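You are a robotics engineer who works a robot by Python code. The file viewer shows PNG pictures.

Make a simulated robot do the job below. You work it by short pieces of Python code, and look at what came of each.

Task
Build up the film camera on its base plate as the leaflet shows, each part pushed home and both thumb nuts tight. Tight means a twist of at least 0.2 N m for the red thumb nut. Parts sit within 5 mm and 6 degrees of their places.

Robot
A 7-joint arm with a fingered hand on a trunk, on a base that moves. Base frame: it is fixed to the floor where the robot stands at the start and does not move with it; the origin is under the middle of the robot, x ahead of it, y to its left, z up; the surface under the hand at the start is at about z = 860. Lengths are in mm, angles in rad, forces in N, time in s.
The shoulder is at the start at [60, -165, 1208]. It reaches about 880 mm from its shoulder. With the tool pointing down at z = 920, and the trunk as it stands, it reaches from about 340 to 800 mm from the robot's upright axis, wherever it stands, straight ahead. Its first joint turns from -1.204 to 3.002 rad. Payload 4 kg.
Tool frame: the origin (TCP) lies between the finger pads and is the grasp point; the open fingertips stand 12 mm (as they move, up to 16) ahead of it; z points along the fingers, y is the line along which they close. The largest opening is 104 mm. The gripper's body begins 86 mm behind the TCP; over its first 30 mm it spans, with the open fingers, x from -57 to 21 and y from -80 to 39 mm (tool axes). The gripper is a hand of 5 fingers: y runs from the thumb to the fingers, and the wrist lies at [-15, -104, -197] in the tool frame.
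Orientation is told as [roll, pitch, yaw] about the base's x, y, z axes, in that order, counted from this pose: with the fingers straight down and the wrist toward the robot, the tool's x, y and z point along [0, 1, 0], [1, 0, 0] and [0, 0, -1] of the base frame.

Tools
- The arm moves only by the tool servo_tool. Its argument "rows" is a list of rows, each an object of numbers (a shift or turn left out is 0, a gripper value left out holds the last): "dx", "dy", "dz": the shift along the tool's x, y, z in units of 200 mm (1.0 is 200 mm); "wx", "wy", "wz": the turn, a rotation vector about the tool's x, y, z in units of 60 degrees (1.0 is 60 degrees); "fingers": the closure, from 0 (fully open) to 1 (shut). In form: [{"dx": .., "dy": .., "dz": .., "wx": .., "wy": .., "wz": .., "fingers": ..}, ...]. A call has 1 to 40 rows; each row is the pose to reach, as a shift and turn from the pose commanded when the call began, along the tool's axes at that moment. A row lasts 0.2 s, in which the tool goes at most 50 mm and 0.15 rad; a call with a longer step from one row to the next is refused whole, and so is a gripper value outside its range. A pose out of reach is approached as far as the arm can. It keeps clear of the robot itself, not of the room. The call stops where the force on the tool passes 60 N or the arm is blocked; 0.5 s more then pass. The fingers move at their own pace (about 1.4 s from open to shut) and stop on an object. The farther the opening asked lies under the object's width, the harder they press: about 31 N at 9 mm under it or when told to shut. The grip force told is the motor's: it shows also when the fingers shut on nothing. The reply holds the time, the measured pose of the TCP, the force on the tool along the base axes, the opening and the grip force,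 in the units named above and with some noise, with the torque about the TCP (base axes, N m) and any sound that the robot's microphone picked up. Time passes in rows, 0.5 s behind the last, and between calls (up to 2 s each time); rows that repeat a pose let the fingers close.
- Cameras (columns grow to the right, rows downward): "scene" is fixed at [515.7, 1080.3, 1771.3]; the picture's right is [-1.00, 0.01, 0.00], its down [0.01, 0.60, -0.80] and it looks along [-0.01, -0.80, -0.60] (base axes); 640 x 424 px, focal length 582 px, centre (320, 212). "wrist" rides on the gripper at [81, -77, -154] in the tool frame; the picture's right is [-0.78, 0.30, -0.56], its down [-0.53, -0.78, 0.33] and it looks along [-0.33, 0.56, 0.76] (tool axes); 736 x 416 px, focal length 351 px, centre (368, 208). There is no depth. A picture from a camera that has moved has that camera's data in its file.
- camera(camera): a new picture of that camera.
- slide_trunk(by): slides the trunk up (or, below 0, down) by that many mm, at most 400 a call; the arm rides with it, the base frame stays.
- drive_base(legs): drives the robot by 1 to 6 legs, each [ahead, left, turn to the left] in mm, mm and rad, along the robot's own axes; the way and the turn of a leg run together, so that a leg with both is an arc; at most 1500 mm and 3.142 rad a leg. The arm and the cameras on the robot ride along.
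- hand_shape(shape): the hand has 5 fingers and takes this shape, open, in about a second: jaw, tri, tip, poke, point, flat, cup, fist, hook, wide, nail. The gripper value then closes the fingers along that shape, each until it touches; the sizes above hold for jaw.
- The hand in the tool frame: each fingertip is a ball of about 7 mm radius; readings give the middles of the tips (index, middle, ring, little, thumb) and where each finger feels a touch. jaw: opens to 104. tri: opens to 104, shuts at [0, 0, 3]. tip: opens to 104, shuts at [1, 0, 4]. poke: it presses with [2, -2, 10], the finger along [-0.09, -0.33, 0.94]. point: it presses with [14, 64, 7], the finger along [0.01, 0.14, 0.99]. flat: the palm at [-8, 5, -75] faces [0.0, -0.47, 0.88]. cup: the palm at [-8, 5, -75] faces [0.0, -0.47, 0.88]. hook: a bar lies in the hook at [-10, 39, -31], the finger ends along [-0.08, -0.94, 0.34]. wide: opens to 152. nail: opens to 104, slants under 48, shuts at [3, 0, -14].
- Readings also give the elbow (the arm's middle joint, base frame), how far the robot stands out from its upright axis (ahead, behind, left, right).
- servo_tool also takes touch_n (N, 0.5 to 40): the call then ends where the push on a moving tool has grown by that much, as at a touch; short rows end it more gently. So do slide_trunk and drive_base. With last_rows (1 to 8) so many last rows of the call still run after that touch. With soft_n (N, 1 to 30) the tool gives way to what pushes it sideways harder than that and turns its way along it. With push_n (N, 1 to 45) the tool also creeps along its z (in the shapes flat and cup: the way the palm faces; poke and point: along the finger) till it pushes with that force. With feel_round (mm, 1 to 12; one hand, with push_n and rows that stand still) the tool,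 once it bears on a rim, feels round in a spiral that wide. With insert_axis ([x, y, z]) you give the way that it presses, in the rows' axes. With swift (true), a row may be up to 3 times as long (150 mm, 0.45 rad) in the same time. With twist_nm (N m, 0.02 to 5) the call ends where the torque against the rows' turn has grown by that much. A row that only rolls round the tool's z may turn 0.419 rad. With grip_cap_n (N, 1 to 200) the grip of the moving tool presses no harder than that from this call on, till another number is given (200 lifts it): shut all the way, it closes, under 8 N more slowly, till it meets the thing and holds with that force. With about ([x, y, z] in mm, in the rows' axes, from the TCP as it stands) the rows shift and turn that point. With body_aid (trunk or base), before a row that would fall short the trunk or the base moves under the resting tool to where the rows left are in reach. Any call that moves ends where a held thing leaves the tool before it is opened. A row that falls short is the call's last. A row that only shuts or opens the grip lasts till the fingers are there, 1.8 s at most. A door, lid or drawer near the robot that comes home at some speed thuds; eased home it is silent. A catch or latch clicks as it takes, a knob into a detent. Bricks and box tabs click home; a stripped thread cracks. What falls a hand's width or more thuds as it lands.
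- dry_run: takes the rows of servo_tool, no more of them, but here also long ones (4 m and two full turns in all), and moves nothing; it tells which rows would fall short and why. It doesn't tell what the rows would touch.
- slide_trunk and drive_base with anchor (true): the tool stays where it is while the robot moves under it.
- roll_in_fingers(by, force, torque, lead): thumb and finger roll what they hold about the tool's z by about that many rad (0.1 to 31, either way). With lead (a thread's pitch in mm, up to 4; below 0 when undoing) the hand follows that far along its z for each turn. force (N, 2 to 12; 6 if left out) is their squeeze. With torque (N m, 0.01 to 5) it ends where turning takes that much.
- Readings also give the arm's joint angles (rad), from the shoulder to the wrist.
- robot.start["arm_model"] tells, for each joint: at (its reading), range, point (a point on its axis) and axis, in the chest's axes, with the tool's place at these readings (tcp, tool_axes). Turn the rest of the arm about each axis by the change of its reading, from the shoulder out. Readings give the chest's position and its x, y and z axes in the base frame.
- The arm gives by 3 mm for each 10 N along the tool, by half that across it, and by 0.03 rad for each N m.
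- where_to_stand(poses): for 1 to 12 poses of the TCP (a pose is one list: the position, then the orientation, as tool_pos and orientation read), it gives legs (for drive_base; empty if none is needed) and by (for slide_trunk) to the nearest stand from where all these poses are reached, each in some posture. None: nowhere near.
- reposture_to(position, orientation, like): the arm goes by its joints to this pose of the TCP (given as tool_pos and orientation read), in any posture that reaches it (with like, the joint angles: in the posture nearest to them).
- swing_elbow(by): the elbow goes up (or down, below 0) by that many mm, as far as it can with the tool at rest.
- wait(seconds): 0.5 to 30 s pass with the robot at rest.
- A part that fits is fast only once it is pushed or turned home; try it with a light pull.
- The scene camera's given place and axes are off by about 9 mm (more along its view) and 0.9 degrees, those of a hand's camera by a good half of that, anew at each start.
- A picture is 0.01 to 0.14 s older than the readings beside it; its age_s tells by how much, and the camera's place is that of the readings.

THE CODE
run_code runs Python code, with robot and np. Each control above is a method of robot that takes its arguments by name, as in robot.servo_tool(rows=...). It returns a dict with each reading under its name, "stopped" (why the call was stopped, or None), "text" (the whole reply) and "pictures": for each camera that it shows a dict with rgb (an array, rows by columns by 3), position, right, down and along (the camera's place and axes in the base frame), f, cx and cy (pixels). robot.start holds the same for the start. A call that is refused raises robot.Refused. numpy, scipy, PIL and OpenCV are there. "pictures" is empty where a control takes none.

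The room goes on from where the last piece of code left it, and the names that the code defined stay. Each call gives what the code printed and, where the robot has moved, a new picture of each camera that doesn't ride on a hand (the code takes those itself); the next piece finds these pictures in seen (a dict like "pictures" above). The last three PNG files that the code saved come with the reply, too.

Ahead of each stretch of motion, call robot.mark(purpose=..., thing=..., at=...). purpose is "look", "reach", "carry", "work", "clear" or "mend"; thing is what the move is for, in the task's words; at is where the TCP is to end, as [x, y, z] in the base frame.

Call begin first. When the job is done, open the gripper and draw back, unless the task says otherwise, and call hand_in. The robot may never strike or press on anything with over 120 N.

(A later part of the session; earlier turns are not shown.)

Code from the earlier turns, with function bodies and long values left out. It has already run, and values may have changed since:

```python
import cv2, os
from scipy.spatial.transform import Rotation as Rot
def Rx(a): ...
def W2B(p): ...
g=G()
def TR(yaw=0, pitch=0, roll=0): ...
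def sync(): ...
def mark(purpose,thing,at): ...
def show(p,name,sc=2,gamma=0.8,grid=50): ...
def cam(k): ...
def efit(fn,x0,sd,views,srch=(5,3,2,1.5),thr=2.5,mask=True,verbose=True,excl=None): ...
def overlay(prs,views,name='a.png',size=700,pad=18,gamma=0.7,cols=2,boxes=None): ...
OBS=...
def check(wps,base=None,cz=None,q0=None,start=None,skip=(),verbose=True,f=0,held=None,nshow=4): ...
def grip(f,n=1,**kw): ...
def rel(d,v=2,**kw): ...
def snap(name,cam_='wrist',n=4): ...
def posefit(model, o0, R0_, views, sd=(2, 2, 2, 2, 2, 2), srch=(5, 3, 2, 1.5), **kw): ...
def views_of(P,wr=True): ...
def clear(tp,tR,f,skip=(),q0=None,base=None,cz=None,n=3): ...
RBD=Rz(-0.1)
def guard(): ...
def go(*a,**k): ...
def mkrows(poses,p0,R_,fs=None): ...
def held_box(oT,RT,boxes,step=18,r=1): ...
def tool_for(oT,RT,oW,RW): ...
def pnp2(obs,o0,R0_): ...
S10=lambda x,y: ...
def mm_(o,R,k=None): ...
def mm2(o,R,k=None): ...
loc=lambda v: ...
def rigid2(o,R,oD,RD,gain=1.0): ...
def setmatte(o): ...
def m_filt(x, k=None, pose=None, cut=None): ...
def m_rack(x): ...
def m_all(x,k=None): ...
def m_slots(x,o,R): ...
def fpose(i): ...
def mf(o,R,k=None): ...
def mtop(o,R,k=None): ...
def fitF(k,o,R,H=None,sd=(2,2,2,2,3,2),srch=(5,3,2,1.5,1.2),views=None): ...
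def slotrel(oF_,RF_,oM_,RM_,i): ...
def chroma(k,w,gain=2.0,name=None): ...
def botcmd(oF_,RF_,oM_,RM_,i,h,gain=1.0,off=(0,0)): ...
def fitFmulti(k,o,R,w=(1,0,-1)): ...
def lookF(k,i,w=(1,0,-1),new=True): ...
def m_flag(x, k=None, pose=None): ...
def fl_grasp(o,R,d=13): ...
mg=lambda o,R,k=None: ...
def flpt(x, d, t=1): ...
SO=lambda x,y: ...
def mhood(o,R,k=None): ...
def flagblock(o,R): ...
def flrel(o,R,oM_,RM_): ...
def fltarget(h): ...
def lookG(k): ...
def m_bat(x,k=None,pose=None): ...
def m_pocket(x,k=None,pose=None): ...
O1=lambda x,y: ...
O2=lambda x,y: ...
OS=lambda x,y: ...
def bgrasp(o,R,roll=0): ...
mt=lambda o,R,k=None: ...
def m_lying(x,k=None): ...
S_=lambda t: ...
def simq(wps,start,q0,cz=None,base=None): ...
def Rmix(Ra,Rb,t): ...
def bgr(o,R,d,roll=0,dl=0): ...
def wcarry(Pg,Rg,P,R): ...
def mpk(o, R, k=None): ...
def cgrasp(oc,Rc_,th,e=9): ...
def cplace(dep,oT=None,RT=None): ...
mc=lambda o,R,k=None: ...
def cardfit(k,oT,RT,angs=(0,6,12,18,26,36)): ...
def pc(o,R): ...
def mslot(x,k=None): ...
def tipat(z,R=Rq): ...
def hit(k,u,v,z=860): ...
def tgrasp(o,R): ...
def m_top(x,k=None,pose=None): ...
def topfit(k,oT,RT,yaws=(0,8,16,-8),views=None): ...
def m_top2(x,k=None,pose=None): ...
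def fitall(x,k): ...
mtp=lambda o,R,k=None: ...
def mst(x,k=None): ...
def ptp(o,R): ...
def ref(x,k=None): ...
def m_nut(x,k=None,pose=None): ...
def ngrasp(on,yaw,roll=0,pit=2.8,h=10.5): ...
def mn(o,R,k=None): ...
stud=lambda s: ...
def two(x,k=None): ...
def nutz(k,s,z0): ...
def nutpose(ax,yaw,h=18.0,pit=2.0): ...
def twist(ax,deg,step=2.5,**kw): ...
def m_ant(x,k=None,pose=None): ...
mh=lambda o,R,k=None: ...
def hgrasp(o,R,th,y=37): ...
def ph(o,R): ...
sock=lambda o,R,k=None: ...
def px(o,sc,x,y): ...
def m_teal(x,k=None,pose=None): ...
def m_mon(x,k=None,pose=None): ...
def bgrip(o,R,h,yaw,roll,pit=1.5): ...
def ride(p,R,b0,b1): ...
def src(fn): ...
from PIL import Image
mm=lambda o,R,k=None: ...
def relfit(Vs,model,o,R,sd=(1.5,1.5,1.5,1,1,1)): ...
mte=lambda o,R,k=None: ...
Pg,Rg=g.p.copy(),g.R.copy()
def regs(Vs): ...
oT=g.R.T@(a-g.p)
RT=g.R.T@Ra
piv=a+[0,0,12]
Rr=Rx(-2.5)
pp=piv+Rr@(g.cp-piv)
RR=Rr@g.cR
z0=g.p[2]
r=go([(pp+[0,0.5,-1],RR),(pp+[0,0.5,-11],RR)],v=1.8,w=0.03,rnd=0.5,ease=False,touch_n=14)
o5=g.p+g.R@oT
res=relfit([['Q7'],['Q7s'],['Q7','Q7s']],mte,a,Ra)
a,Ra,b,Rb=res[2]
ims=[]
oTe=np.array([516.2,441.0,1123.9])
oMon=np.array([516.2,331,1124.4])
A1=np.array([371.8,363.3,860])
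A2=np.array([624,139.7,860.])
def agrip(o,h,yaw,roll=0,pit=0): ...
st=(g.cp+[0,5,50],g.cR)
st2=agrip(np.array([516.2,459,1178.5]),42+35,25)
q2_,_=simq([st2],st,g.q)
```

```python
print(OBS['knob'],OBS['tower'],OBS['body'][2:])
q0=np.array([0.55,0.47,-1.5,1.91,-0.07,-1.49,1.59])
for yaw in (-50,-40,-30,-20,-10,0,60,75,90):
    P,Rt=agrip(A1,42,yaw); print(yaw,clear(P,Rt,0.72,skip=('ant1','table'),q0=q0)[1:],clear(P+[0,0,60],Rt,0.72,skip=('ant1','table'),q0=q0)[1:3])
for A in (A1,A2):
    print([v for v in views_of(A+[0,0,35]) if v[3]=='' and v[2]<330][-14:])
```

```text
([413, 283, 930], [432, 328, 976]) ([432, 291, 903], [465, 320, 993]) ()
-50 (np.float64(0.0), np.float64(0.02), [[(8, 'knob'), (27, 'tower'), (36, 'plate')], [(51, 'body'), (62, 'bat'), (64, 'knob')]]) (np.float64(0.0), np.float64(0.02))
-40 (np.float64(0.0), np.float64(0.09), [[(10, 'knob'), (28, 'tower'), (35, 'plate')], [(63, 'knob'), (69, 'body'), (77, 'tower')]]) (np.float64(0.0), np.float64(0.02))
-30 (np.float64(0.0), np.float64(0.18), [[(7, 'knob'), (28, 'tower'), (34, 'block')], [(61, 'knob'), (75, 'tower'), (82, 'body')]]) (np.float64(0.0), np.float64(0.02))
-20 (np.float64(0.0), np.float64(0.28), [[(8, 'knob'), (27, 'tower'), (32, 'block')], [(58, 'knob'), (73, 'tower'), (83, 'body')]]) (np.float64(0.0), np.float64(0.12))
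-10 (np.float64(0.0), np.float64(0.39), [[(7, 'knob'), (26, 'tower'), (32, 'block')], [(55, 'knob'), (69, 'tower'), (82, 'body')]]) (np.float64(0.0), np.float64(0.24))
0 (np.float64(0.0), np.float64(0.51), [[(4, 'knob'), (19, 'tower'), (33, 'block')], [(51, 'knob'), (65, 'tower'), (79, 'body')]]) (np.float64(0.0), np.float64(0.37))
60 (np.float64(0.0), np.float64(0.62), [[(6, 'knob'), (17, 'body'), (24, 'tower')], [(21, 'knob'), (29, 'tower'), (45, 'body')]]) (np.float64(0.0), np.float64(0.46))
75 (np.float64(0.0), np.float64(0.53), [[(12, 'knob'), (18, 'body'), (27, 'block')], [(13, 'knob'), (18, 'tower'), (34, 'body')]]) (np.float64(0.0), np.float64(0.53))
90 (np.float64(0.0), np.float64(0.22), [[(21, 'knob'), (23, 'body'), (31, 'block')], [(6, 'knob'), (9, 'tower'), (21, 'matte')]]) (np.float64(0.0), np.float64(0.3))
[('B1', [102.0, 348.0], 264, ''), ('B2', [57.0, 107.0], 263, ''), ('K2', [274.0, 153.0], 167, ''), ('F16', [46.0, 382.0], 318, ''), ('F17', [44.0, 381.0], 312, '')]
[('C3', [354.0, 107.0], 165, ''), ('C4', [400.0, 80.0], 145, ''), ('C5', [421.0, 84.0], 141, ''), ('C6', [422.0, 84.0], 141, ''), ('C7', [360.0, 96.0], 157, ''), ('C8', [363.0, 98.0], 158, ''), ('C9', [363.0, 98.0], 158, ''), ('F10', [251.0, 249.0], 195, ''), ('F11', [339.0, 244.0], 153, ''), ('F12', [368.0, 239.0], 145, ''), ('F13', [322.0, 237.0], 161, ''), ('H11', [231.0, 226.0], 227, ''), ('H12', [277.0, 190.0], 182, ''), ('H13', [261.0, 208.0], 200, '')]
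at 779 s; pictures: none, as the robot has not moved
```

```python
xa=efit(m_ant,[371.8,363.3,6,58.5],[2,2,0.5,1],['K2','B1','B2','Q1s','F16','F17'])
xb2=efit(m_ant,[624,139.7,6,58.5],[2,2,0.5,1],['C5','C8','F11','F12','H12'])
PA,RA=agrip(A1,39,-15)
c=np.array([517.3,442,1160.]); Rc=g.cR.copy()
wE=[(c+[0,6,30],Rc),(c+[-4,8,62],TR(6,0,12)),(np.array([440,435,1205.]),TR(8,0,12)),(np.array([368,375,1060.]),TR(-8,0,5)),(PA+[-2,0,50],RA)]
q=check(wE,start=(c,Rc),f=0.55,nshow=5); print(simq(wE,(c,Rc),g.q))
check([(PA,RA)],start=wE[-1],q0=q,f=0.68)
go([(c,Rc)]+wE,v=35,dry=True)
```

```text
fit [371.8, 362.94, 6.16, 58.56] 
 +- [0.07, 0.09, 0.06, 0.24] {'K2': 29, 'B1': 46, 'B2': 46, 'Q1s': 46, 'F16': 43, 'F17': 44} rms 0.72
fit [623.91, 139.68, 6.15, 59.21] 
 +- [0.08, 0.1, 0.06, 0.12] {'C5': 34, 'C8': 44, 'F11': 30, 'F12': 29, 'H12': 48} rms 0.85
ik err 0.000 margin (0.09, 6) q [ 0.56  0.39 -1.43  1.99 -0.03 -1.8   1.73] elbow [ 255.   55. 1138.]
    arm [('mon', 41, 22, 0.0), ('tealp', 54, 22, 0.0), ('teal', 60, 22, 0.0), ('flag', 74, 6, 0.0), ('knob', 85, 22, 0.95)]
    hand [('teal', 7, 52, 0.0), ('mon', 10, 44, 0.0), ('tealp', 11, 13, 0.21), ('knob', 12, 16, 0.95), ('ant1', 26, 13, 0.95)]
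(array([ 0.55699445,  0.39054858, -1.43000498,  1.98623369, -0.03020944,
       -1.79718859,  1.72786388]), {'err': np.float64(0.0), 'm': np.float64(0.09), 'j': 6, 'step': np.float64(0.11), 'q2': np.float64(0.41), 'q6': np.float64(1.7), 'n': 14})
ik err 0.000 margin (0.23, 6) q [ 0.52  0.38 -1.47  1.85 -0.07 -1.67  1.77] elbow [ 244.   57. 1131.]
    arm [('knob', 55, 22, 0.75), ('ant1', 58, 22, 0.75), ('tower', 70, 22, 0.75), ('body', 82, 22, 0.75)]
    hand [('ant1', 6, 13, 0.25), ('knob', 9, 35, 0.75), ('tower', 27, 18, 0.5), ('table', 30, 0, 0.75)]
14 rows: every row is in reach
fingertips at the last pose, as now bent (base frame): [[499.0, 191.0, 947.0], [488.0, 177.0, 949.0], [462.0, 178.0, 1018.0], [453.0, 169.0, 1023.0], [466.0, 207.0, 949.0]]
at 779 s; pictures: scene
```

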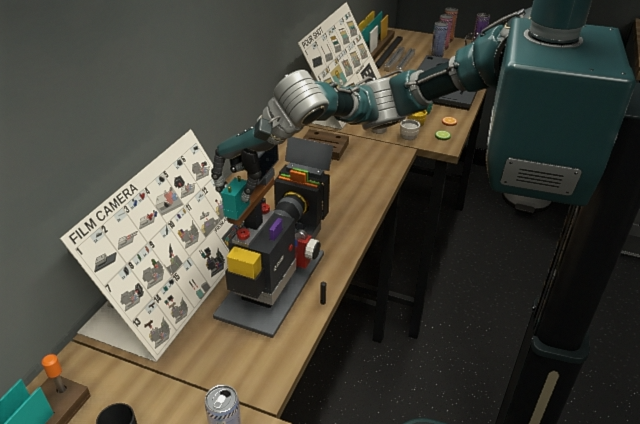

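```python
mark('clear','transmitter',wE[1][0])
r=go([(c,Rc)],f=0.55,v=3,ease=False,nmin=3,hold=1)
print(r['opening'])
if r['opening']>38 and not r['stopped']:
    r=go(wE[:2],v=22,hold=1)
    snap('Q8'); snap('Q8s','scene')
    res=relfit([['Q8'],['Q8s'],['Q8','Q8s']],mte,oTe,RBD); regs([['Q8'],['Q8s']])
    a,Ra,b,Rb=res[2]; print(a.round(1))
    overlay(mte(a,Ra)+mh(b,Rb)[:1]+mm(oMon,RBD),['Q8','Q8s'],'b.png')
```

```text
t 780.4 p [ 516.6  443.8 1159.1] rpy [10.  -1.3  0.6] F [-0.2 -0.2  0.4] T [-0.01 -0.04  0.  ] open 47.0 grip 0.0 | stop: None
    joints allow a turn about the tool's z of: [1.745, -4.014] | stops so far: 1
47.0
t 781.7 p [ 512.4  451.  1220.9] rpy [12.   0.1  5.4] F [-0.1  0.1  0. ] T [-0.01  0.02 -0.02] open 47.0 grip 0.0 | stop: None
    joints allow a turn about the tool's z of: [1.92, -4.014] | stops so far: 1
['Q8'] part [-0.3 -0.2  1.3] [-0.   0.4  0.3] handle [ 0.7 -0.9 -0.3] [ 0.1 -0.3 -0.4] | part in handle [-0.5 55.9  2. ]
['Q8s'] part [ 0.2 -0.1  0.6] [-0.1  1.1  0.4] handle [ 1.9 -1.2  1.3] [ 0.1 -0.   0.7] | part in handle [-1.2 56.3 -0.1]
['Q8', 'Q8s'] part [ 0.  -0.2  0.6] [0.1 0.6 0.5] handle [ 0.3 -0.6  1.2] [ 0.4 -0.6 -0.3] | part in handle [ 0.1 55.6 -0.2]
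['Q8'] ref [-0.8  0.1 -0.3]
['Q8s'] ref [ 0.8 -0.6 -0.7]
[ 516.2  440.8 1124.5]
at 782 s; pictures: scene, b.png
```

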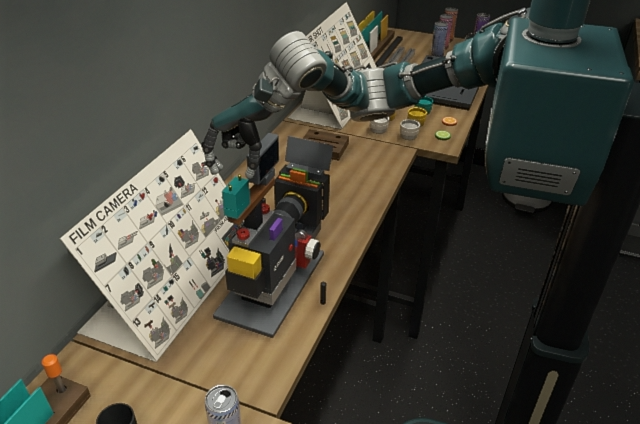

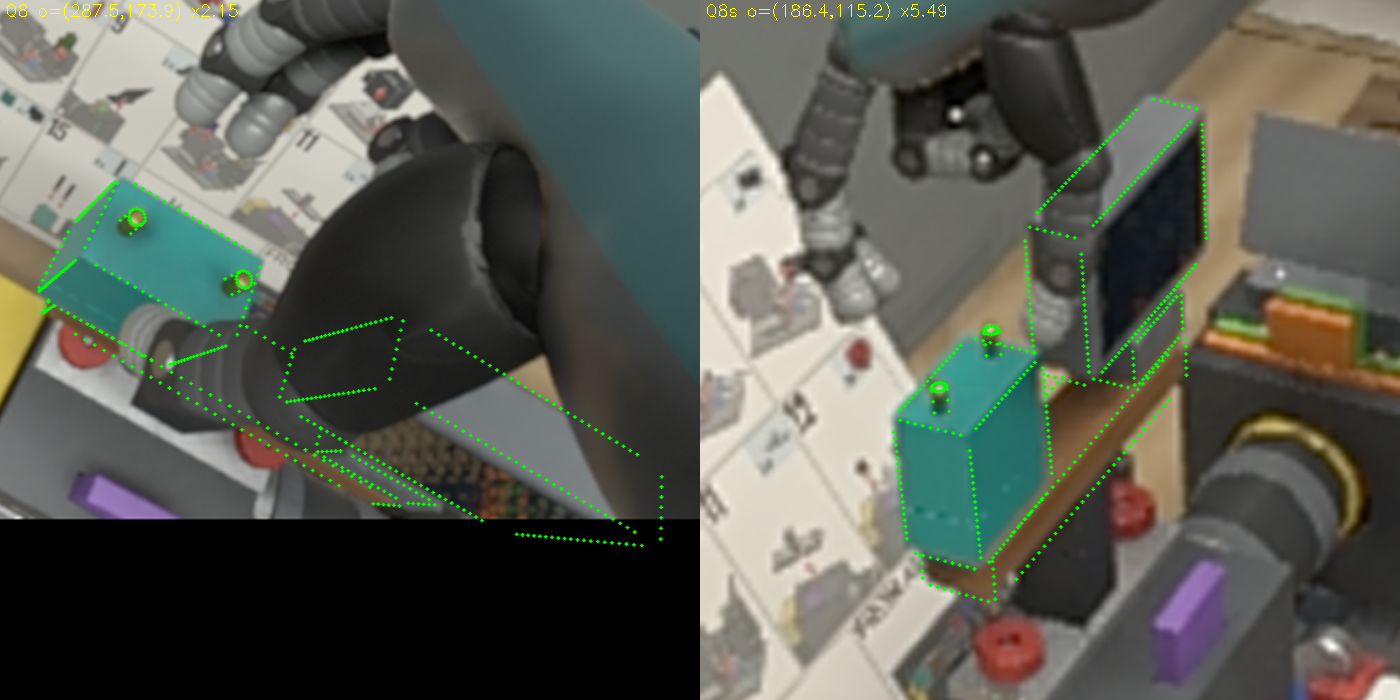

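```python
oTe,RTe=a.copy(),Ra.copy()
A1=np.array([371.8,363.1,860]); PA,RA=agrip(A1,39,-15)
mark('reach','antenna',PA)
r=go(wE[2:4]+[(PA+[-2,0,48],RA)],f=0.66,v=35,w=0.1,fspan=(0.4,1),hold=1)
snap('S1'); snap('S1s','scene')
print(g.cp.round(1))
ma=lambda o,R,k=None:m_ant([0,0,6.1,59],k,(o,R))
for V in (['S1'],['S1s'],['S1','S1s']): print(V,efit(m_ant,[371.8,363.1,6.1,59],[2,2,0.1,0.3],V,verbose=False).round(2))
overlay(ma(A1,np.eye(3)),['S1','S1s'],'b.png',pad=40)
show(cam('S1'),'a.png')
```

```text
t 784.9 p [371.1 362.9 949.9] rpy [ -0.1   0.1 -15.3] F [-0.2 -0.4 -0.1] T [-0.03  0.01  0.  ] open 35.1 grip 0.1 | stop: None
    joints allow a turn about the tool's z of: [0.349, -1.92] | stops so far: 1
[370.8 362.8 950.4]
['S1'] [371.88 362.81   6.07  58.99]
['S1s'] [371.36 364.42   6.06  58.97]
['S1', 'S1s'] [371.88 362.84   6.05  58.91]
at 785 s; pictures: scene, b.png, a.png
```

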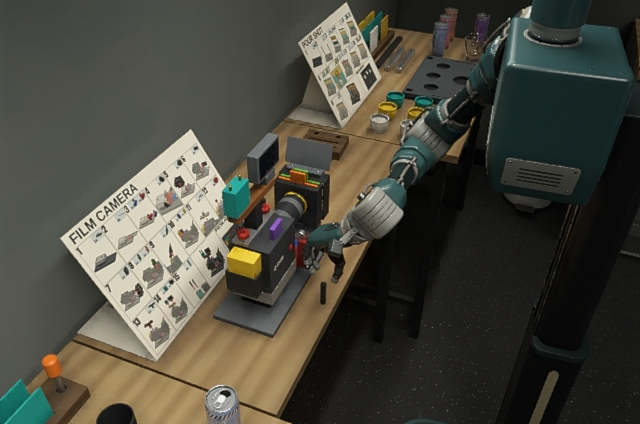

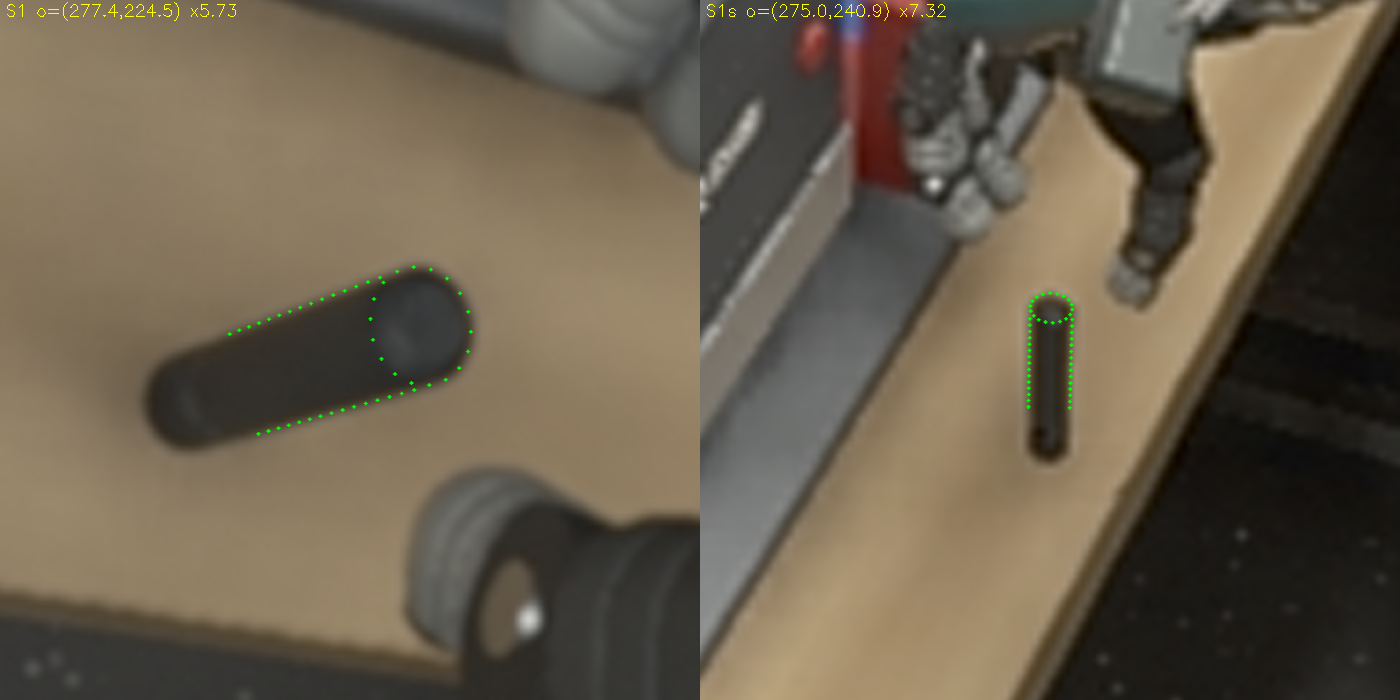

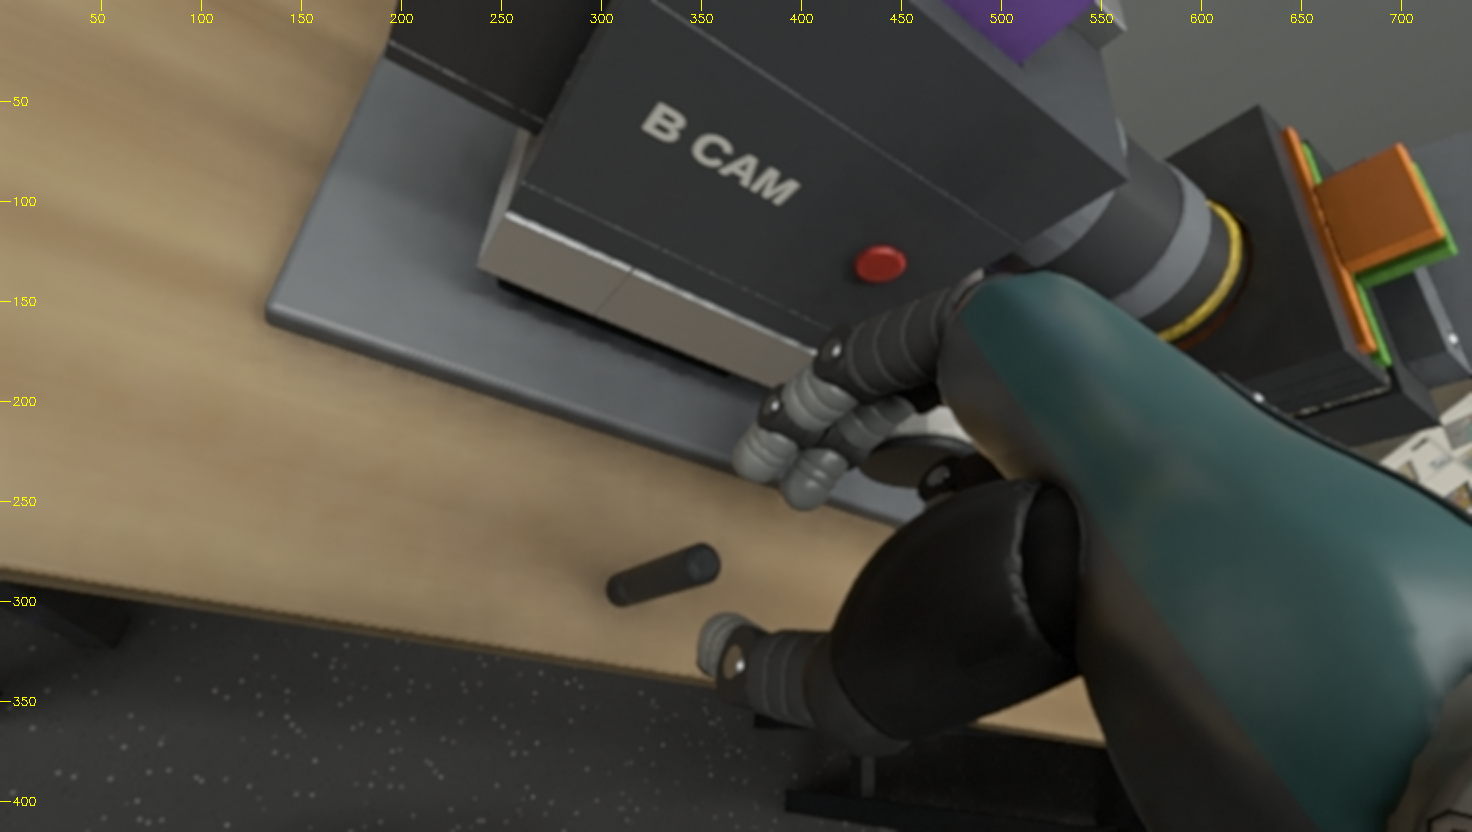

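```python
L=[(l['opening'],l['grasp_force'],l['t'],l['fingertips']) for l in g.log if l.get('shape')=='tri']
for o,gf,t,F in sorted(L)[:12]: print(o,gf,t,F[0],F[1],F[4])
print()
for o,gf,t,F in sorted([x for x in L if x[1]<1])[:14]: print(o,gf,t,F[0],F[1],F[4])
```

```text
0.1 14.1 306.9 [8.1, 6.3, 2.1] [-11.5, 2.4, 4.1] [-0.6, -7.5, 3.4]
0.1 14.5 308.5 [8.1, 6.3, 2.1] [-11.5, 2.4, 4.1] [0.3, -7.0, 2.4]
0.1 14.5 311.3 [8.1, 6.3, 2.1] [-11.5, 2.4, 4.1] [-1.5, -7.4, 1.6]
0.1 14.8 312.6 [8.1, 6.3, 2.1] [-9.4, 4.2, 4.6] [-1.5, -7.4, 1.6]
0.3 14.1 303.6 [8.1, 5.1, 2.3] [-9.2, 4.0, 3.6] [-0.5, -8.8, 2.1]
4.5 16.3 59.2 [6.7, 7.4, 5.0] [-9.7, 9.4, 2.6] [-0.3, -11.9, 2.2]
4.6 15.8 57.8 [11.2, 8.0, 4.9] [-9.7, 9.4, 2.6] [0.6, -12.7, 2.5]
5.0 15.6 55.0 [8.4, 7.2, 4.3] [-9.7, 9.4, 2.6] [-1.7, -13.4, 3.0]
5.1 15.8 56.6 [8.7, 7.8, 4.7] [-9.7, 9.4, 2.6] [-0.8, -11.7, 2.8]
5.6 11.9 53.4 [10.6, 7.4, 4.5] [-9.8, 9.9, 2.4] [-1.6, -13.0, 2.8]
6.5 12.3 49.9 [8.2, 7.4, 4.7] [-9.2, 10.6, 4.4] [0.1, -13.3, 2.9]
6.6 12.7 47.4 [8.5, 9.5, 5.5] [-9.2, 10.6, 4.4] [0.1, -13.9, 3.0]

14.8 0.0 325.9 [7.8, 14.5, 3.5] [-9.3, 15.3, 4.3] [0.0, -14.4, 2.7]
29.8 0.1 85.7 [8.3, 22.7, 3.8] [-8.3, 24.2, 4.3] [-0.2, -24.5, 2.8]
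30.7 0.1 314.3 [8.8, 21.5, 4.0] [-9.0, 22.2, 4.4] [0.3, -22.9, 2.8]
35.1 0.1 784.9 [9.0, 25.3, 3.9] [-8.7, 25.0, 4.0] [-0.3, -26.0, 3.5]
35.4 0.0 299.5 [8.1, 24.7, 4.0] [-8.4, 25.0, 3.3] [0.8, -26.3, 2.7]
35.6 0.0 301.7 [8.1, 24.7, 4.0] [-8.4, 25.0, 3.3] [0.8, -26.3, 2.7]
37.9 0.0 732.9 [8.5, 26.6, 4.0] [-8.9, 25.9, 4.2] [-0.8, -27.0, 3.5]
37.9 0.1 731.0 [8.5, 26.6, 4.0] [-8.9, 25.9, 4.2] [-0.8, -27.0, 3.5]
37.9 0.1 735.0 [8.5, 26.6, 4.0] [-8.9, 25.9, 4.2] [-0.8, -27.0, 3.5]
40.0 0.1 43.9 [9.4, 26.7, 4.3] [-7.8, 26.9, 4.0] [0.1, -28.8, 2.9]
41.8 0.1 61.3 [8.3, 27.2, 4.0] [-8.7, 28.2, 3.7] [-0.5, -29.6, 3.1]
41.8 0.1 69.3 [8.3, 27.2, 4.0] [-8.7, 28.2, 3.7] [-0.5, -29.6, 3.1]
41.8 0.2 67.5 [8.3, 27.2, 4.0] [-8.7, 28.2, 3.7] [-0.5, -29.6, 3.1]
45.2 0.1 740.7 [7.7, 28.9, 4.3] [-9.3, 29.0, 4.5] [0.0, -31.0, 2.7]
at 785 s; pictures: none, as the robot has not moved
```

```python
def agrip(o,h,yaw,roll=0,pit=0):
    Rt=TR(yaw,pit,roll); return np.array(o,float)+[0,0,h]-Rt@[-0.2,1.3,3.4],Rt
A1=np.array([371.9,362.85,860]); PA,RA=agrip(A1,39,-15)
off=g.p-g.cp; print(off.round(1),PA.round(1))
r=go([(PA-off*[1,1,0]*0.5,RA)],f=0.7,v=12,hold=1,touch_n=5)
snap('S2'); snap('S2s','scene')
xa=efit(m_ant,[371.9,362.85,6.1,59],[2,2,0.1,0.3],['S2'],verbose=False)
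print(xa.round(2),'in tool',(g.R.T@(np.r_[xa[:2],899]-g.p)).round(1),(g.R.T@(np.r_[A1[:2],899]-g.p)).round(1), r['fingertips'])
overlay(ma(np.r_[xa[:2],860],np.eye(3)),['S2','S2s'],'b.png',pad=40)
```

```text
[ 0.4  0.1 -0.5] [370.7 363.4 902.4]
t 787.5 p [367.6 364.2 901.4] rpy [ -0.1   0.1 -15.3] F [-0.4 -0.4  0.6] T [-0.02  0.02  0.  ] open 30.2 grip 0.1 | stop: None
    joints allow a turn about the tool's z of: [1.047, -1.92] | stops so far: 1
[371.29 363.22   6.09  58.98] in tool [0.  3.9 2.4] [-0.2  4.6  2.4] [[8.7, 23.0, 3.6], [-8.7, 24.2, 4.4], [-25.1, -6.4, -56.1], [-35.7, -9.0, -61.9], [-0.5, -23.9, 3.5]]
at 788 s; pictures: scene, b.png
```

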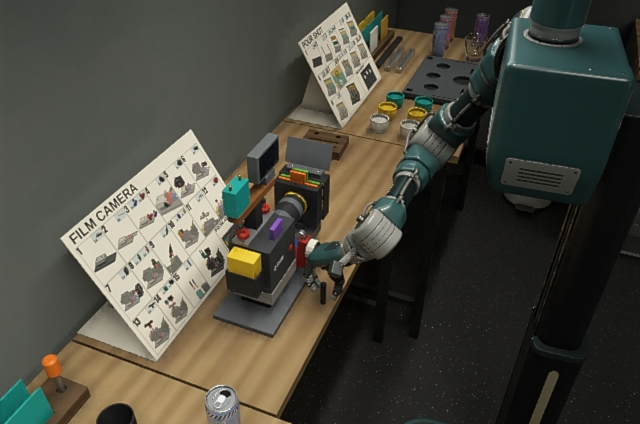

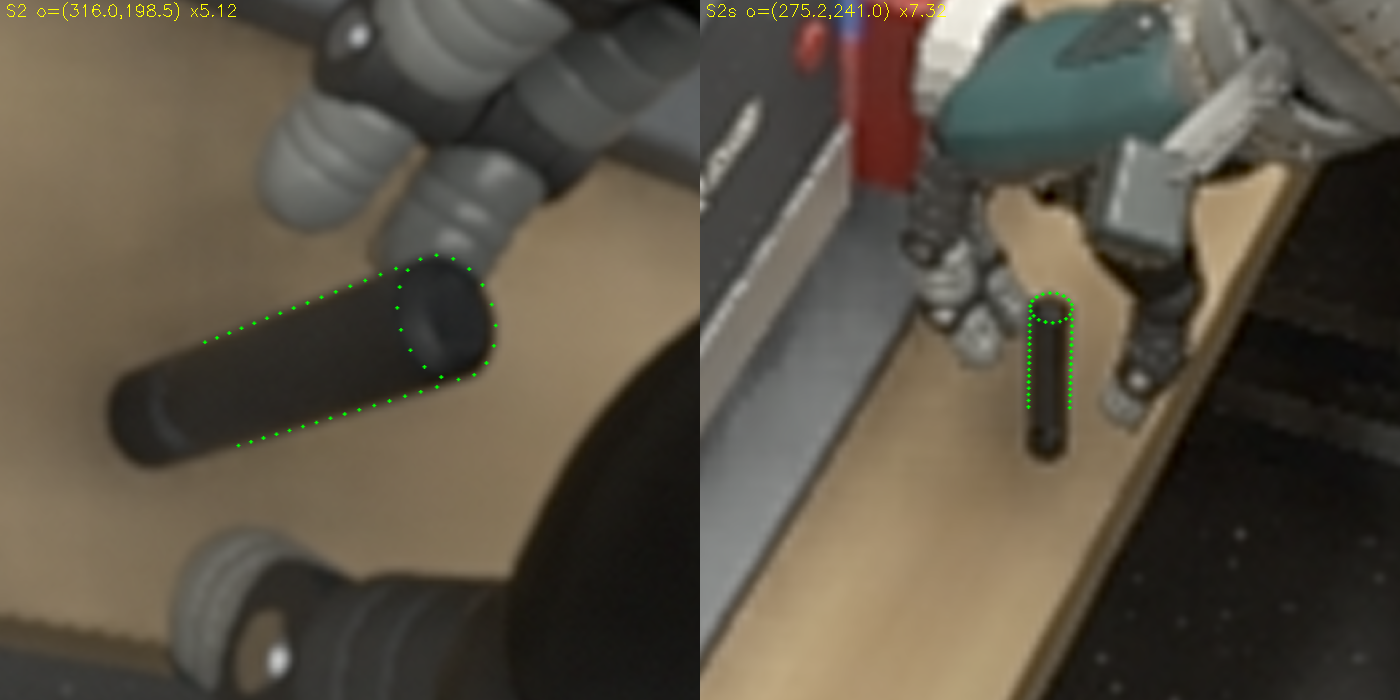

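```python
r=go([(g.cp+g.R[:,1]*2.0,g.cR)],f=0.77,v=1,ease=False,nmin=2,hold=1)
snap('S3')
xa=efit(m_ant,[371.9,362.85,6.1,59],[2,2,0.1,0.3],['S3'],verbose=False)
print(xa.round(2),'in tool',(g.R.T@(np.r_[xa[:2],899]-g.p)).round(1),(g.R.T@(np.r_[A1[:2],899]-g.p)).round(1), r['fingertips'])
```

```text
t 788.6 p [369.7 364.2 902.3] rpy [ -0.1   0.1 -15.3] F [-0.6  0.1  0. ] T [0.01 0.01 0.03] open 23.8 grip 0.1 | stop: None
    joints allow a turn about the tool's z of: [1.047, -1.92] | stops so far: 1
[371.4  363.05   6.07  58.98] in tool [-0.7  1.9  3.3] [-0.8  2.5  3.3] [[9.3, 18.4, 3.5], [-10.0, 19.5, 3.1], [-25.6, -7.3, -55.4], [-36.9, -7.8, -62.8], [-0.6, -19.1, 3.6]]
at 789 s; pictures: scene
```

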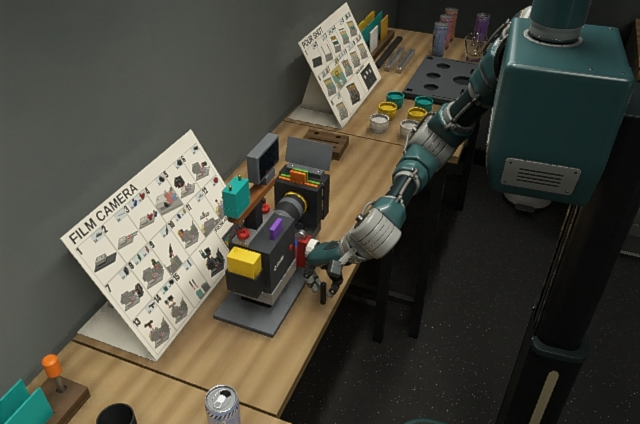

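```python
r=grip(1.0,n=3,grip_cap_n=7)
print(r['fingertips'])
snap('S4'); snap('S4s','scene')
def m_ant2(o,R,k=None): return [('sil',o+R[:,2]*3,o+R[:,2]*56,6.05),('circ',o+R[:,2]*58.6,R[:,2],5.9),('circ',o+R[:,2]*0.3,R[:,2],5.9)]
overlay(m_ant2(np.r_[xa[:2],860],np.eye(3)),['S4','S4s'],'b.png',pad=40)
```

```text
t 790.3 p [369.5 364.3 902.2] rpy [ -0.1   0.1 -15.3] F [-1.   0.  -0.2] T [-0.02 -0.03  0.  ] open 4.9 grip 5.6 | stop: None
    mean force: [-0.08, 0.09, 0.2] | touch: [[4.2, 4.7, 4.1], [-5.1, 5.7, 3.2], -, -, [-0.7, -4.7, 2.7]] | joints allow a turn about the tool's z of: [1.047, -1.92] | stops so far: 1
[[8.3, 7.6, 3.7], [-8.3, 11.1, 3.5], [-24.2, -7.4, -60.6], [-36.6, -8.1, -65.2], [0.7, -11.9, 2.0]]
at 790 s; pictures: scene, b.png
```

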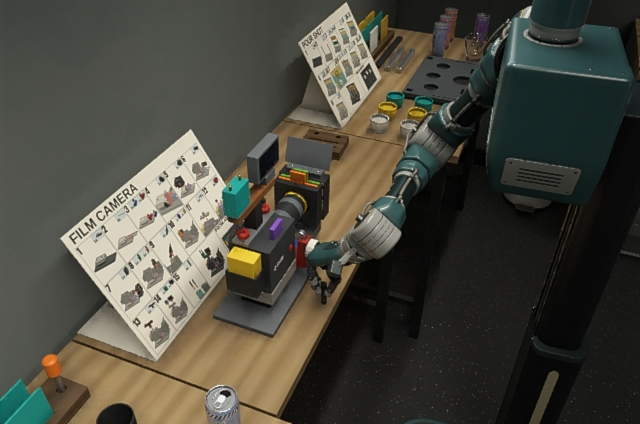

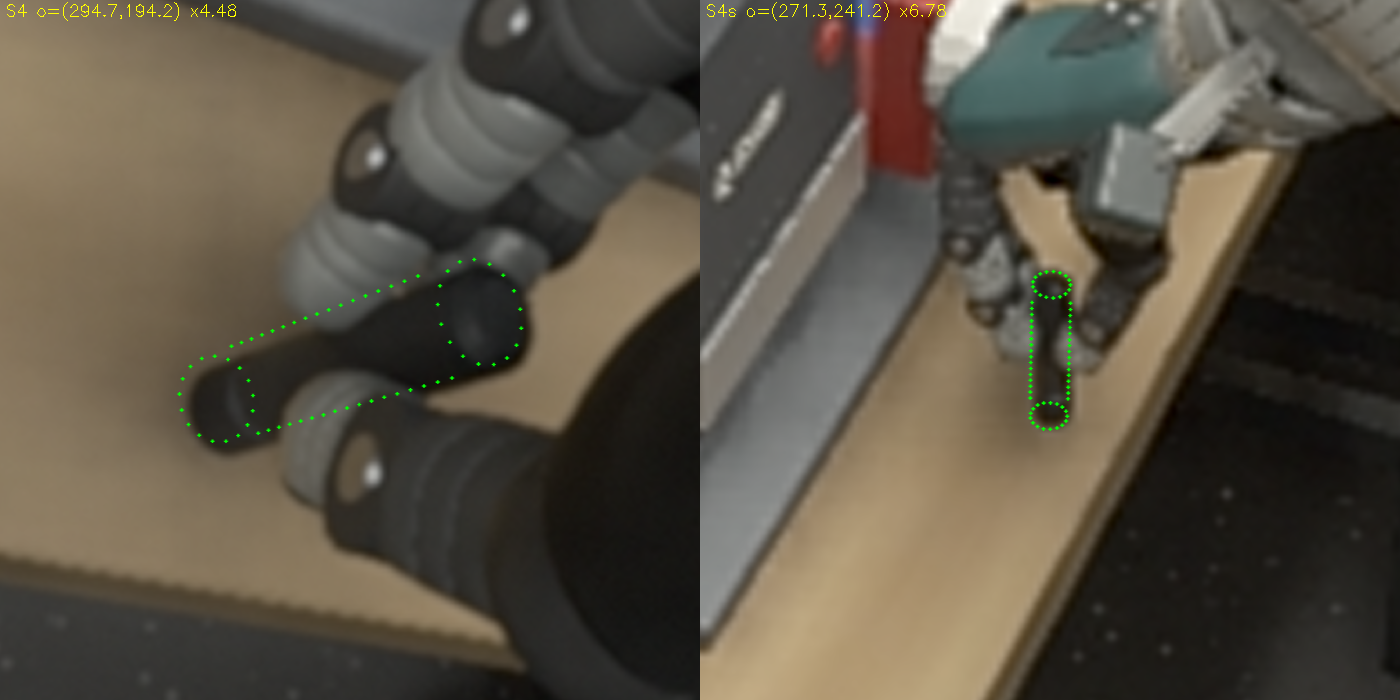

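```python
Pg,Rg=g.p.copy(),g.R.copy()
pinR=oTe+RTe@[0,18,54.6]; pinF=oTe+RTe@[0,-18,54.6]; print(pinR.round(1),pinF.round(1))
mark('carry','antenna',agrip(pinR,39,22)[0])
r=go([(g.cp+[0,0,30],g.cR)],v=14,grip_cap_n=9,hold=1)
print(r['fingertips'])
snap('S5'); snap('S5s','scene')
o3=g.p+g.R@Rg.T@(np.r_[xa[:2],860]-Pg)
o4,R4=posefit(m_ant2,o3,np.eye(3),['S5','S5s'],sd=(2,2,1.5,4,4,0.1))
print((g.R.T@(o4-g.p)).round(1),(g.R.T@(o4+R4[:,2]*39-g.p)).round(1),R4[:,2].round(3))
overlay(m_ant2(o4,R4),['S5','S5s'],'b.png',pad=40)
```

```text
[ 516.6  458.8 1179.1] [ 516.9  422.8 1179. ]
t 791.4 p [370.9 364.1 932.8] rpy [ -0.1   0.1 -15.3] F [ 0.1 -0.1  0. ] T [0.02 0.02 0.  ] open 4.9 grip 7.5 | stop: None
    touch: [[4.9, 5.6, 3.8], [-4.9, 5.7, 4.0], -, -, [0.0, -5.1, 2.9]] | joints allow a turn about the tool's z of: [0.873, -1.92] | stops so far: 1
[[9.0, 7.6, 3.9], [-7.5, 9.5, 3.9], [-24.7, -4.8, -64.8], [-37.6, -6.7, -70.8], [0.7, -11.9, 2.0]]
fit [-1.15, -0.11, 0.71, -0.03, -0.7, 0.0] 
 +- [0.62, 1.07, 1.92, 1.13, 0.62, 0.2] {'S5': 21, 'S5s': 66} rms 0.58
[-1.   1.1 41.5] [-1.2  0.6  2.5] [-0.012  0.001  1.   ]
at 791 s; pictures: scene, b.png
```

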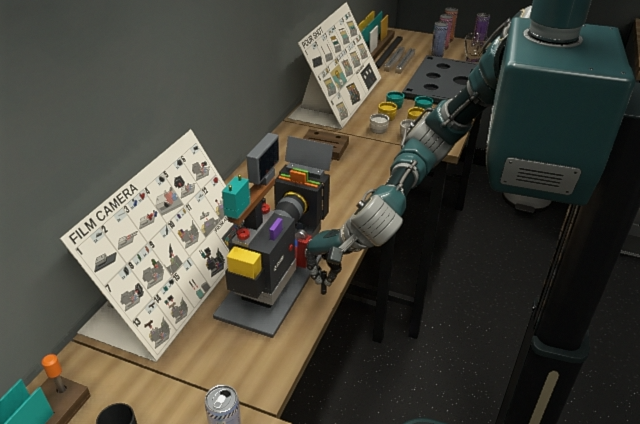

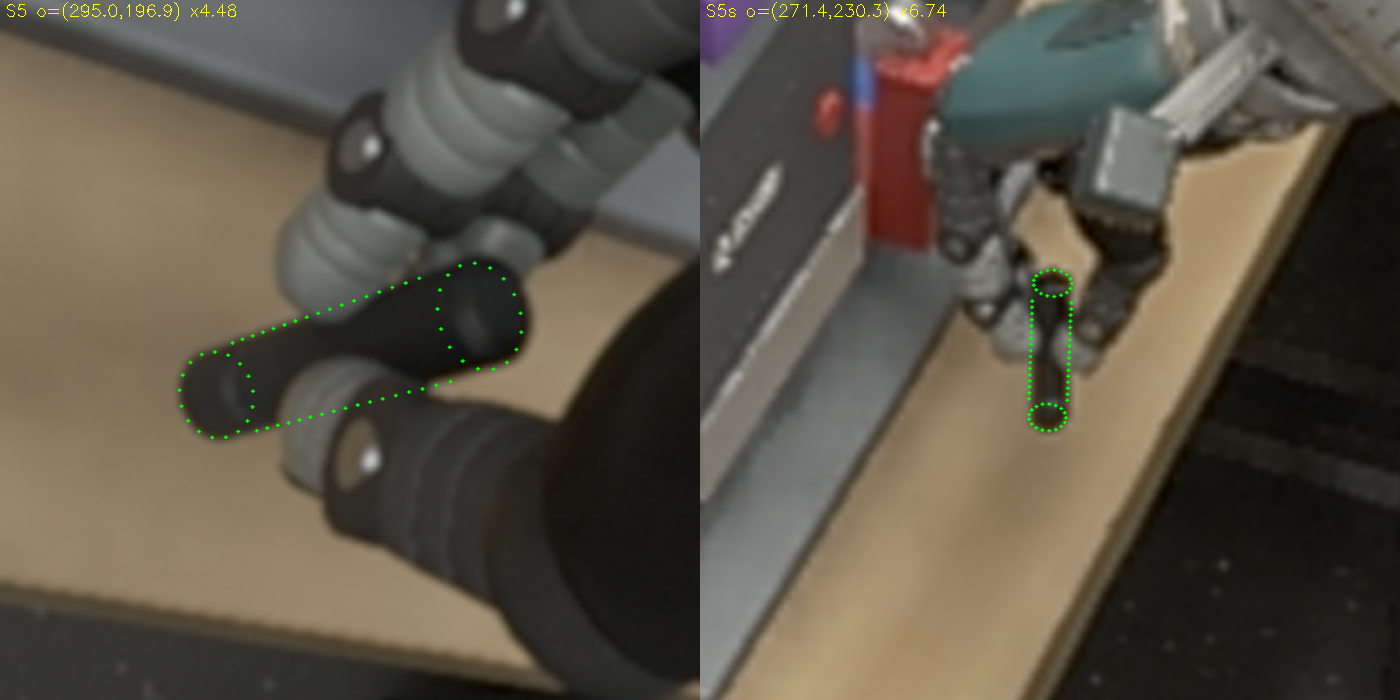

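```python
oT=np.array([-0.9,1.0,42.0]); RT=g.R.T@R4
hb=np.array([[*(oT+RT[:,2]*h),6.2] for h in np.linspace(5,54,8)])
def atool(o,yaw):
    Rt=TR(yaw,0,0); ax=Rt@RT[:,2]; v=np.cross(ax,[0,0,1.]); Rt=Rot.from_rotvec(v).as_matrix()@Rt
    return np.array(o,float)-Rt@oT,Rt
for yaw in (20,26):
    PB,RB_=atool(pinR,yaw)
    wF=[(np.array([372,385,1040.]),TR(-5,0,0)),(np.array([430,440,1200.]),TR(yaw,0,0)),(PB+[-30,-3,28],RB_),(PB+[0,0,20],RB_)]
    check(wF,f=0.9,held=hb,skip=('ant1',),nshow=4); print(simq(wF+[(PB,RB_)],(g.cp,g.cR),g.q))
go(wF,v=32,w=0.1,dry=True)
```

```text
ik err 0.000 margin (0.08, 6) q [ 1.12  0.16 -0.96  1.81  0.61 -1.8   0.9 ] elbow [ 384.  141. 1273.]
    arm [('flag', 74, 6, 0.56), ('knob', 78, 22, 0.0), ('body', 83, 22, 0.0), ('tower', 85, 22, 0.0)]
    hand [('knob', 13, 18, 0.0), ('tower', 31, 18, 0.0), ('body', 35, 5, 0.0), ('tealp', 40, 0, 0.94)]
    held [('tealp', 8, 0, 0.94), ('teal', 19, 0, 0.94), ('table', 40, 0, 0.0), ('knob', 48, 4, 0.0)]
(array([ 1.07991443,  0.17105134, -0.97879509,  1.81234483,  0.57501314,
       -1.77292674,  0.89674737]), {'err': np.float64(0.0), 'm': np.float64(0.08), 'j': 6, 'step': np.float64(0.1), 'q2': np.float64(0.39), 'q6': np.float64(1.76), 'n': 14})
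ik err 0.000 margin (0.09, 6) q [ 1.13  0.2  -0.97  1.81  0.68 -1.73  0.82] elbow [ 385.  129. 1277.]
    arm [('flag', 78, 6, 0.5), ('knob', 78, 22, 0.0), ('body', 83, 22, 0.0), ('tower', 85, 22, 0.0)]
    hand [('knob', 13, 18, 0.0), ('tower', 31, 18, 0.0), ('body', 35, 5, 0.0), ('tealp', 40, 0, 0.94)]
    held [('tealp', 8, 0, 0.94), ('teal', 19, 0, 0.94), ('table', 40, 0, 0.0), ('knob', 48, 4, 0.0)]
(array([ 1.09643842,  0.20730179, -0.99040458,  1.81642549,  0.64683517,
       -1.70234503,  0.82265365]), {'err': np.float64(0.0), 'm': np.float64(0.09), 'j': 6, 'step': np.float64(0.1), 'q2': np.float64(0.39), 'q6': np.float64(1.7), 'n': 14})
14 rows: every row is in reach
fingertips at the last pose, as now bent (base frame): [[659.0, 237.0, 1236.0], [663.0, 220.0, 1236.0], [650.0, 203.0, 1305.0], [650.0, 191.0, 1310.0], [641.0, 227.0, 1237.0]]
at 791 s; pictures: scene
```

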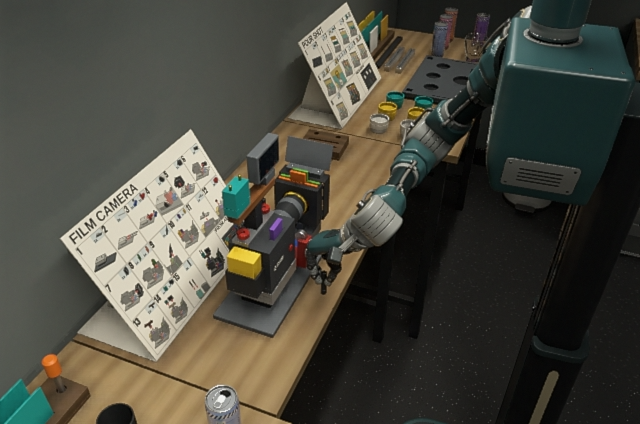

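```python
PB,RB_=atool(pinR,24)
wF=[(np.array([372,385,1040.]),TR(4,0,0)),(np.array([435,440,1200.]),TR(24,0,0)),(PB+[-30,-3,29],RB_),(PB+[0,0,22],RB_)]
check(wF,f=0.9,held=hb,skip=('ant1',),nshow=4)
mark('carry','antenna',PB)
r=go(wF,v=32,w=0.1,hold=2)
def antfit(tag,pin,o=None,R=None):
    snap(tag); snap(tag+'s','scene')
    o5=g.p+g.R@oT if o is None else o; R5=g.R@RT if R is None else R
    out=None
    for V in ([tag],[tag+'s'],[tag,tag+'s']):
        a,Ra=posefit(m_ant2,o5,R5,V,sd=(1.2,1.2,1.0,1.5,1.5,0.1),verbose=False,srch=(4,3,2,1.5))
        b,Rb=posefit(mte,oTe,RTe,V,sd=(1.5,1.5,1.0,0.3,0.3,0.5),verbose=False)
        pn=b+Rb@[0,18*pin,54.6]
        print(V,'ant',(a-o5).round(1),'tilt',np.degrees(Ra[:2,2]).round(1),'teal',(b-oTe).round(1),'| ant-pin',(a-pn).round(1))
    overlay(m_ant2(a,Ra)+mte(b,Rb),[tag,tag+'s'],'b.png')
    print('p-cp',(g.p-g.cp).round(1),'pred-pin',(o5-(oTe+RTe@[0,18*pin,54.6])).round(1))
    return a,Ra,pn
a,Ra,pn=antfit('S6',1)
```

```text
ik err 0.000 margin (0.18, 6) q [ 1.17  0.21 -1.01  1.81  0.69 -1.73  0.88] elbow [ 389.  127. 1288.]
    arm [('knob', 77, 22, 0.0), ('body', 83, 22, 0.0), ('flag', 84, 6, 0.5), ('tower', 84, 22, 0.0)]
    hand [('knob', 13, 18, 0.0), ('tower', 31, 18, 0.0), ('body', 35, 5, 0.0), ('teal', 41, 13, 0.72)]
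    held [('tealp', 10, 0, 0.94), ('teal', 21, 0, 0.94), ('table', 40, 0, 0.0), ('knob', 48, 4, 0.0)]
t 794.7 p [ 512.5  461.  1241.6] rpy [-0.1  0.8 23.9] F [ 0.3 -0.3  1. ] T [-0.01 -0.03 -0.01] open 5.3 grip 6.1 | stop: None
    mean force: [-0.01, -0.05, -0.03] | touch: [[5.3, 4.6, 3.6], [-4.7, 7.2, 2.6], -, -, [0.5, -5.3, 3.1]] | joints allow a turn about the tool's z of: [2.443, -2.967] | stops so far: 1
['S6'] ant [ 1.1 -1.2  0.9] tilt [0.7 0.2] teal [0.8 0.6 0.7] | ant-pin [-2.8 -0.2 20.7]
['S6s'] ant [ 0.9 -1.5  1.8] tilt [0.7 1.2] teal [0.4 0.1 0.3] | ant-pin [-3.  -0.1 22. ]
['S6', 'S6s'] ant [ 0.8 -1.2  1.8] tilt [0.8 0.5] teal [0.6 0.6 0.8] | ant-pin [-3.  -0.2 21.6]
p-cp [-3.3  1.4 -1.5] pred-pin [-3.3  1.5 20.5]
at 795 s; pictures: scene, b.png
```

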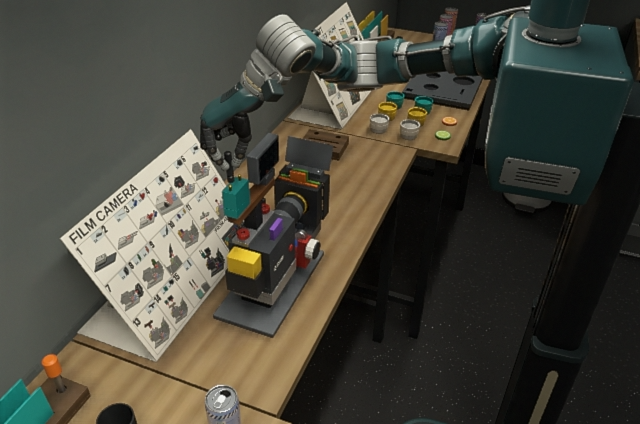

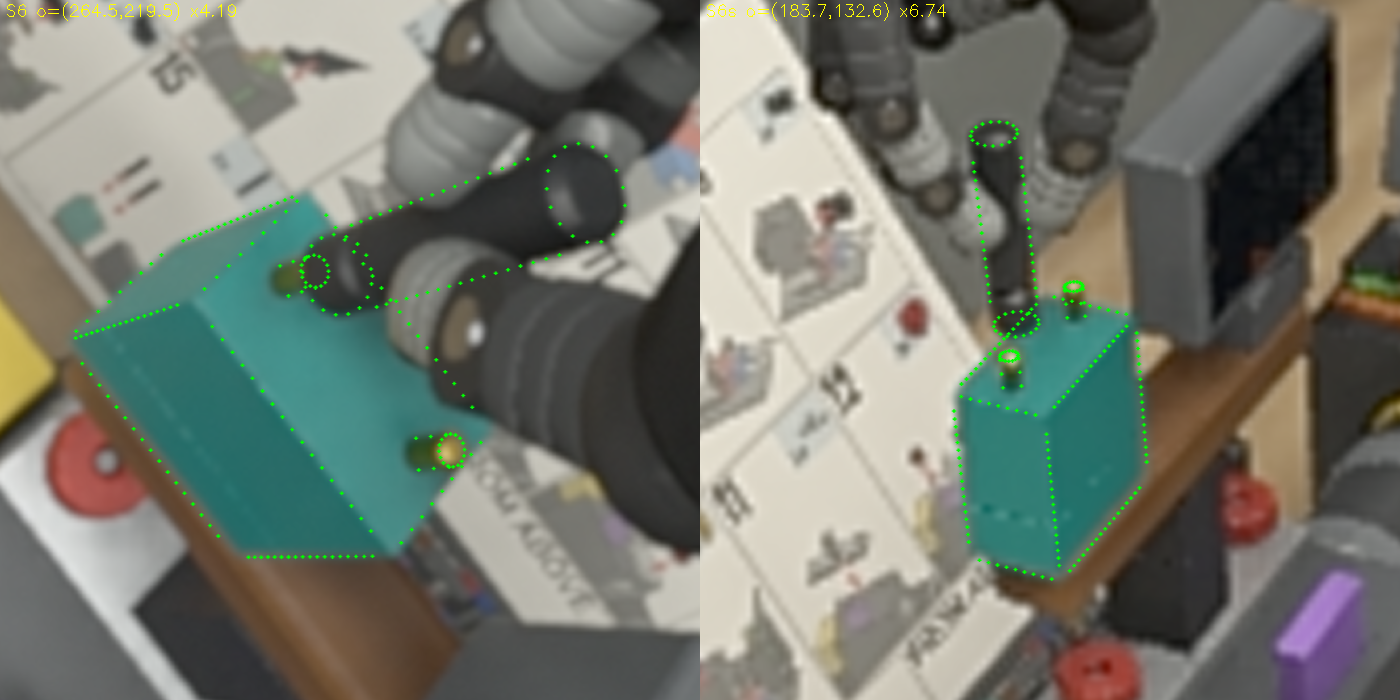

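```python
oT=g.R.T@(a-g.p); RT=g.R.T@Ra; print(oT.round(1))
r=rel([1.3,0.6,-6.5],v=2.5,hold=1)
a,Ra,pn=antfit('S7',1)
```

```text
[-2.3  1.2 40.2]
t 795.7 p [ 515.3  461.5 1237.2] rpy [-0.1  0.8 23.9] F [-0.3  0.3  1. ] T [0.02 0.01 0.  ] open 5.3 grip 6.2 | stop: None
    touch: [[5.5, 4.8, 3.3], [-4.6, 7.3, 2.8], -, -, [0.0, -4.7, 3.1]] | joints allow a turn about the tool's z of: [2.443, -2.793] | stops so far: 1
    tips [9.0, 7.6, 3.9] [-0.2, -9.6, 3.0] [[5.5, 4.8, 3.3], [-4.6, 7.3, 2.8], None, None, [0.0, -4.7, 3.1]]
['S7'] ant [-0.3  0.8 -0.1] tilt [0.2 0.6] teal [0.5 0.3 0.8] | ant-pin [-0.1  1.4 17. ]
['S7s'] ant [ 0.7  0.7 -0.3] tilt [0.1 2.1] teal [0.4 0.2 0.4] | ant-pin [ 0.4  1.3 17.3]
['S7', 'S7s'] ant [ 0.4  0.5 -1.2] tilt [1.2 0.5] teal [0.4 0.3 0.5] | ant-pin [ 0.4  1.1 16.3]
p-cp [-1.7  1.3  0.6] pred-pin [ 0.2  0.8 18. ]
at 796 s; pictures: scene, b.png
```

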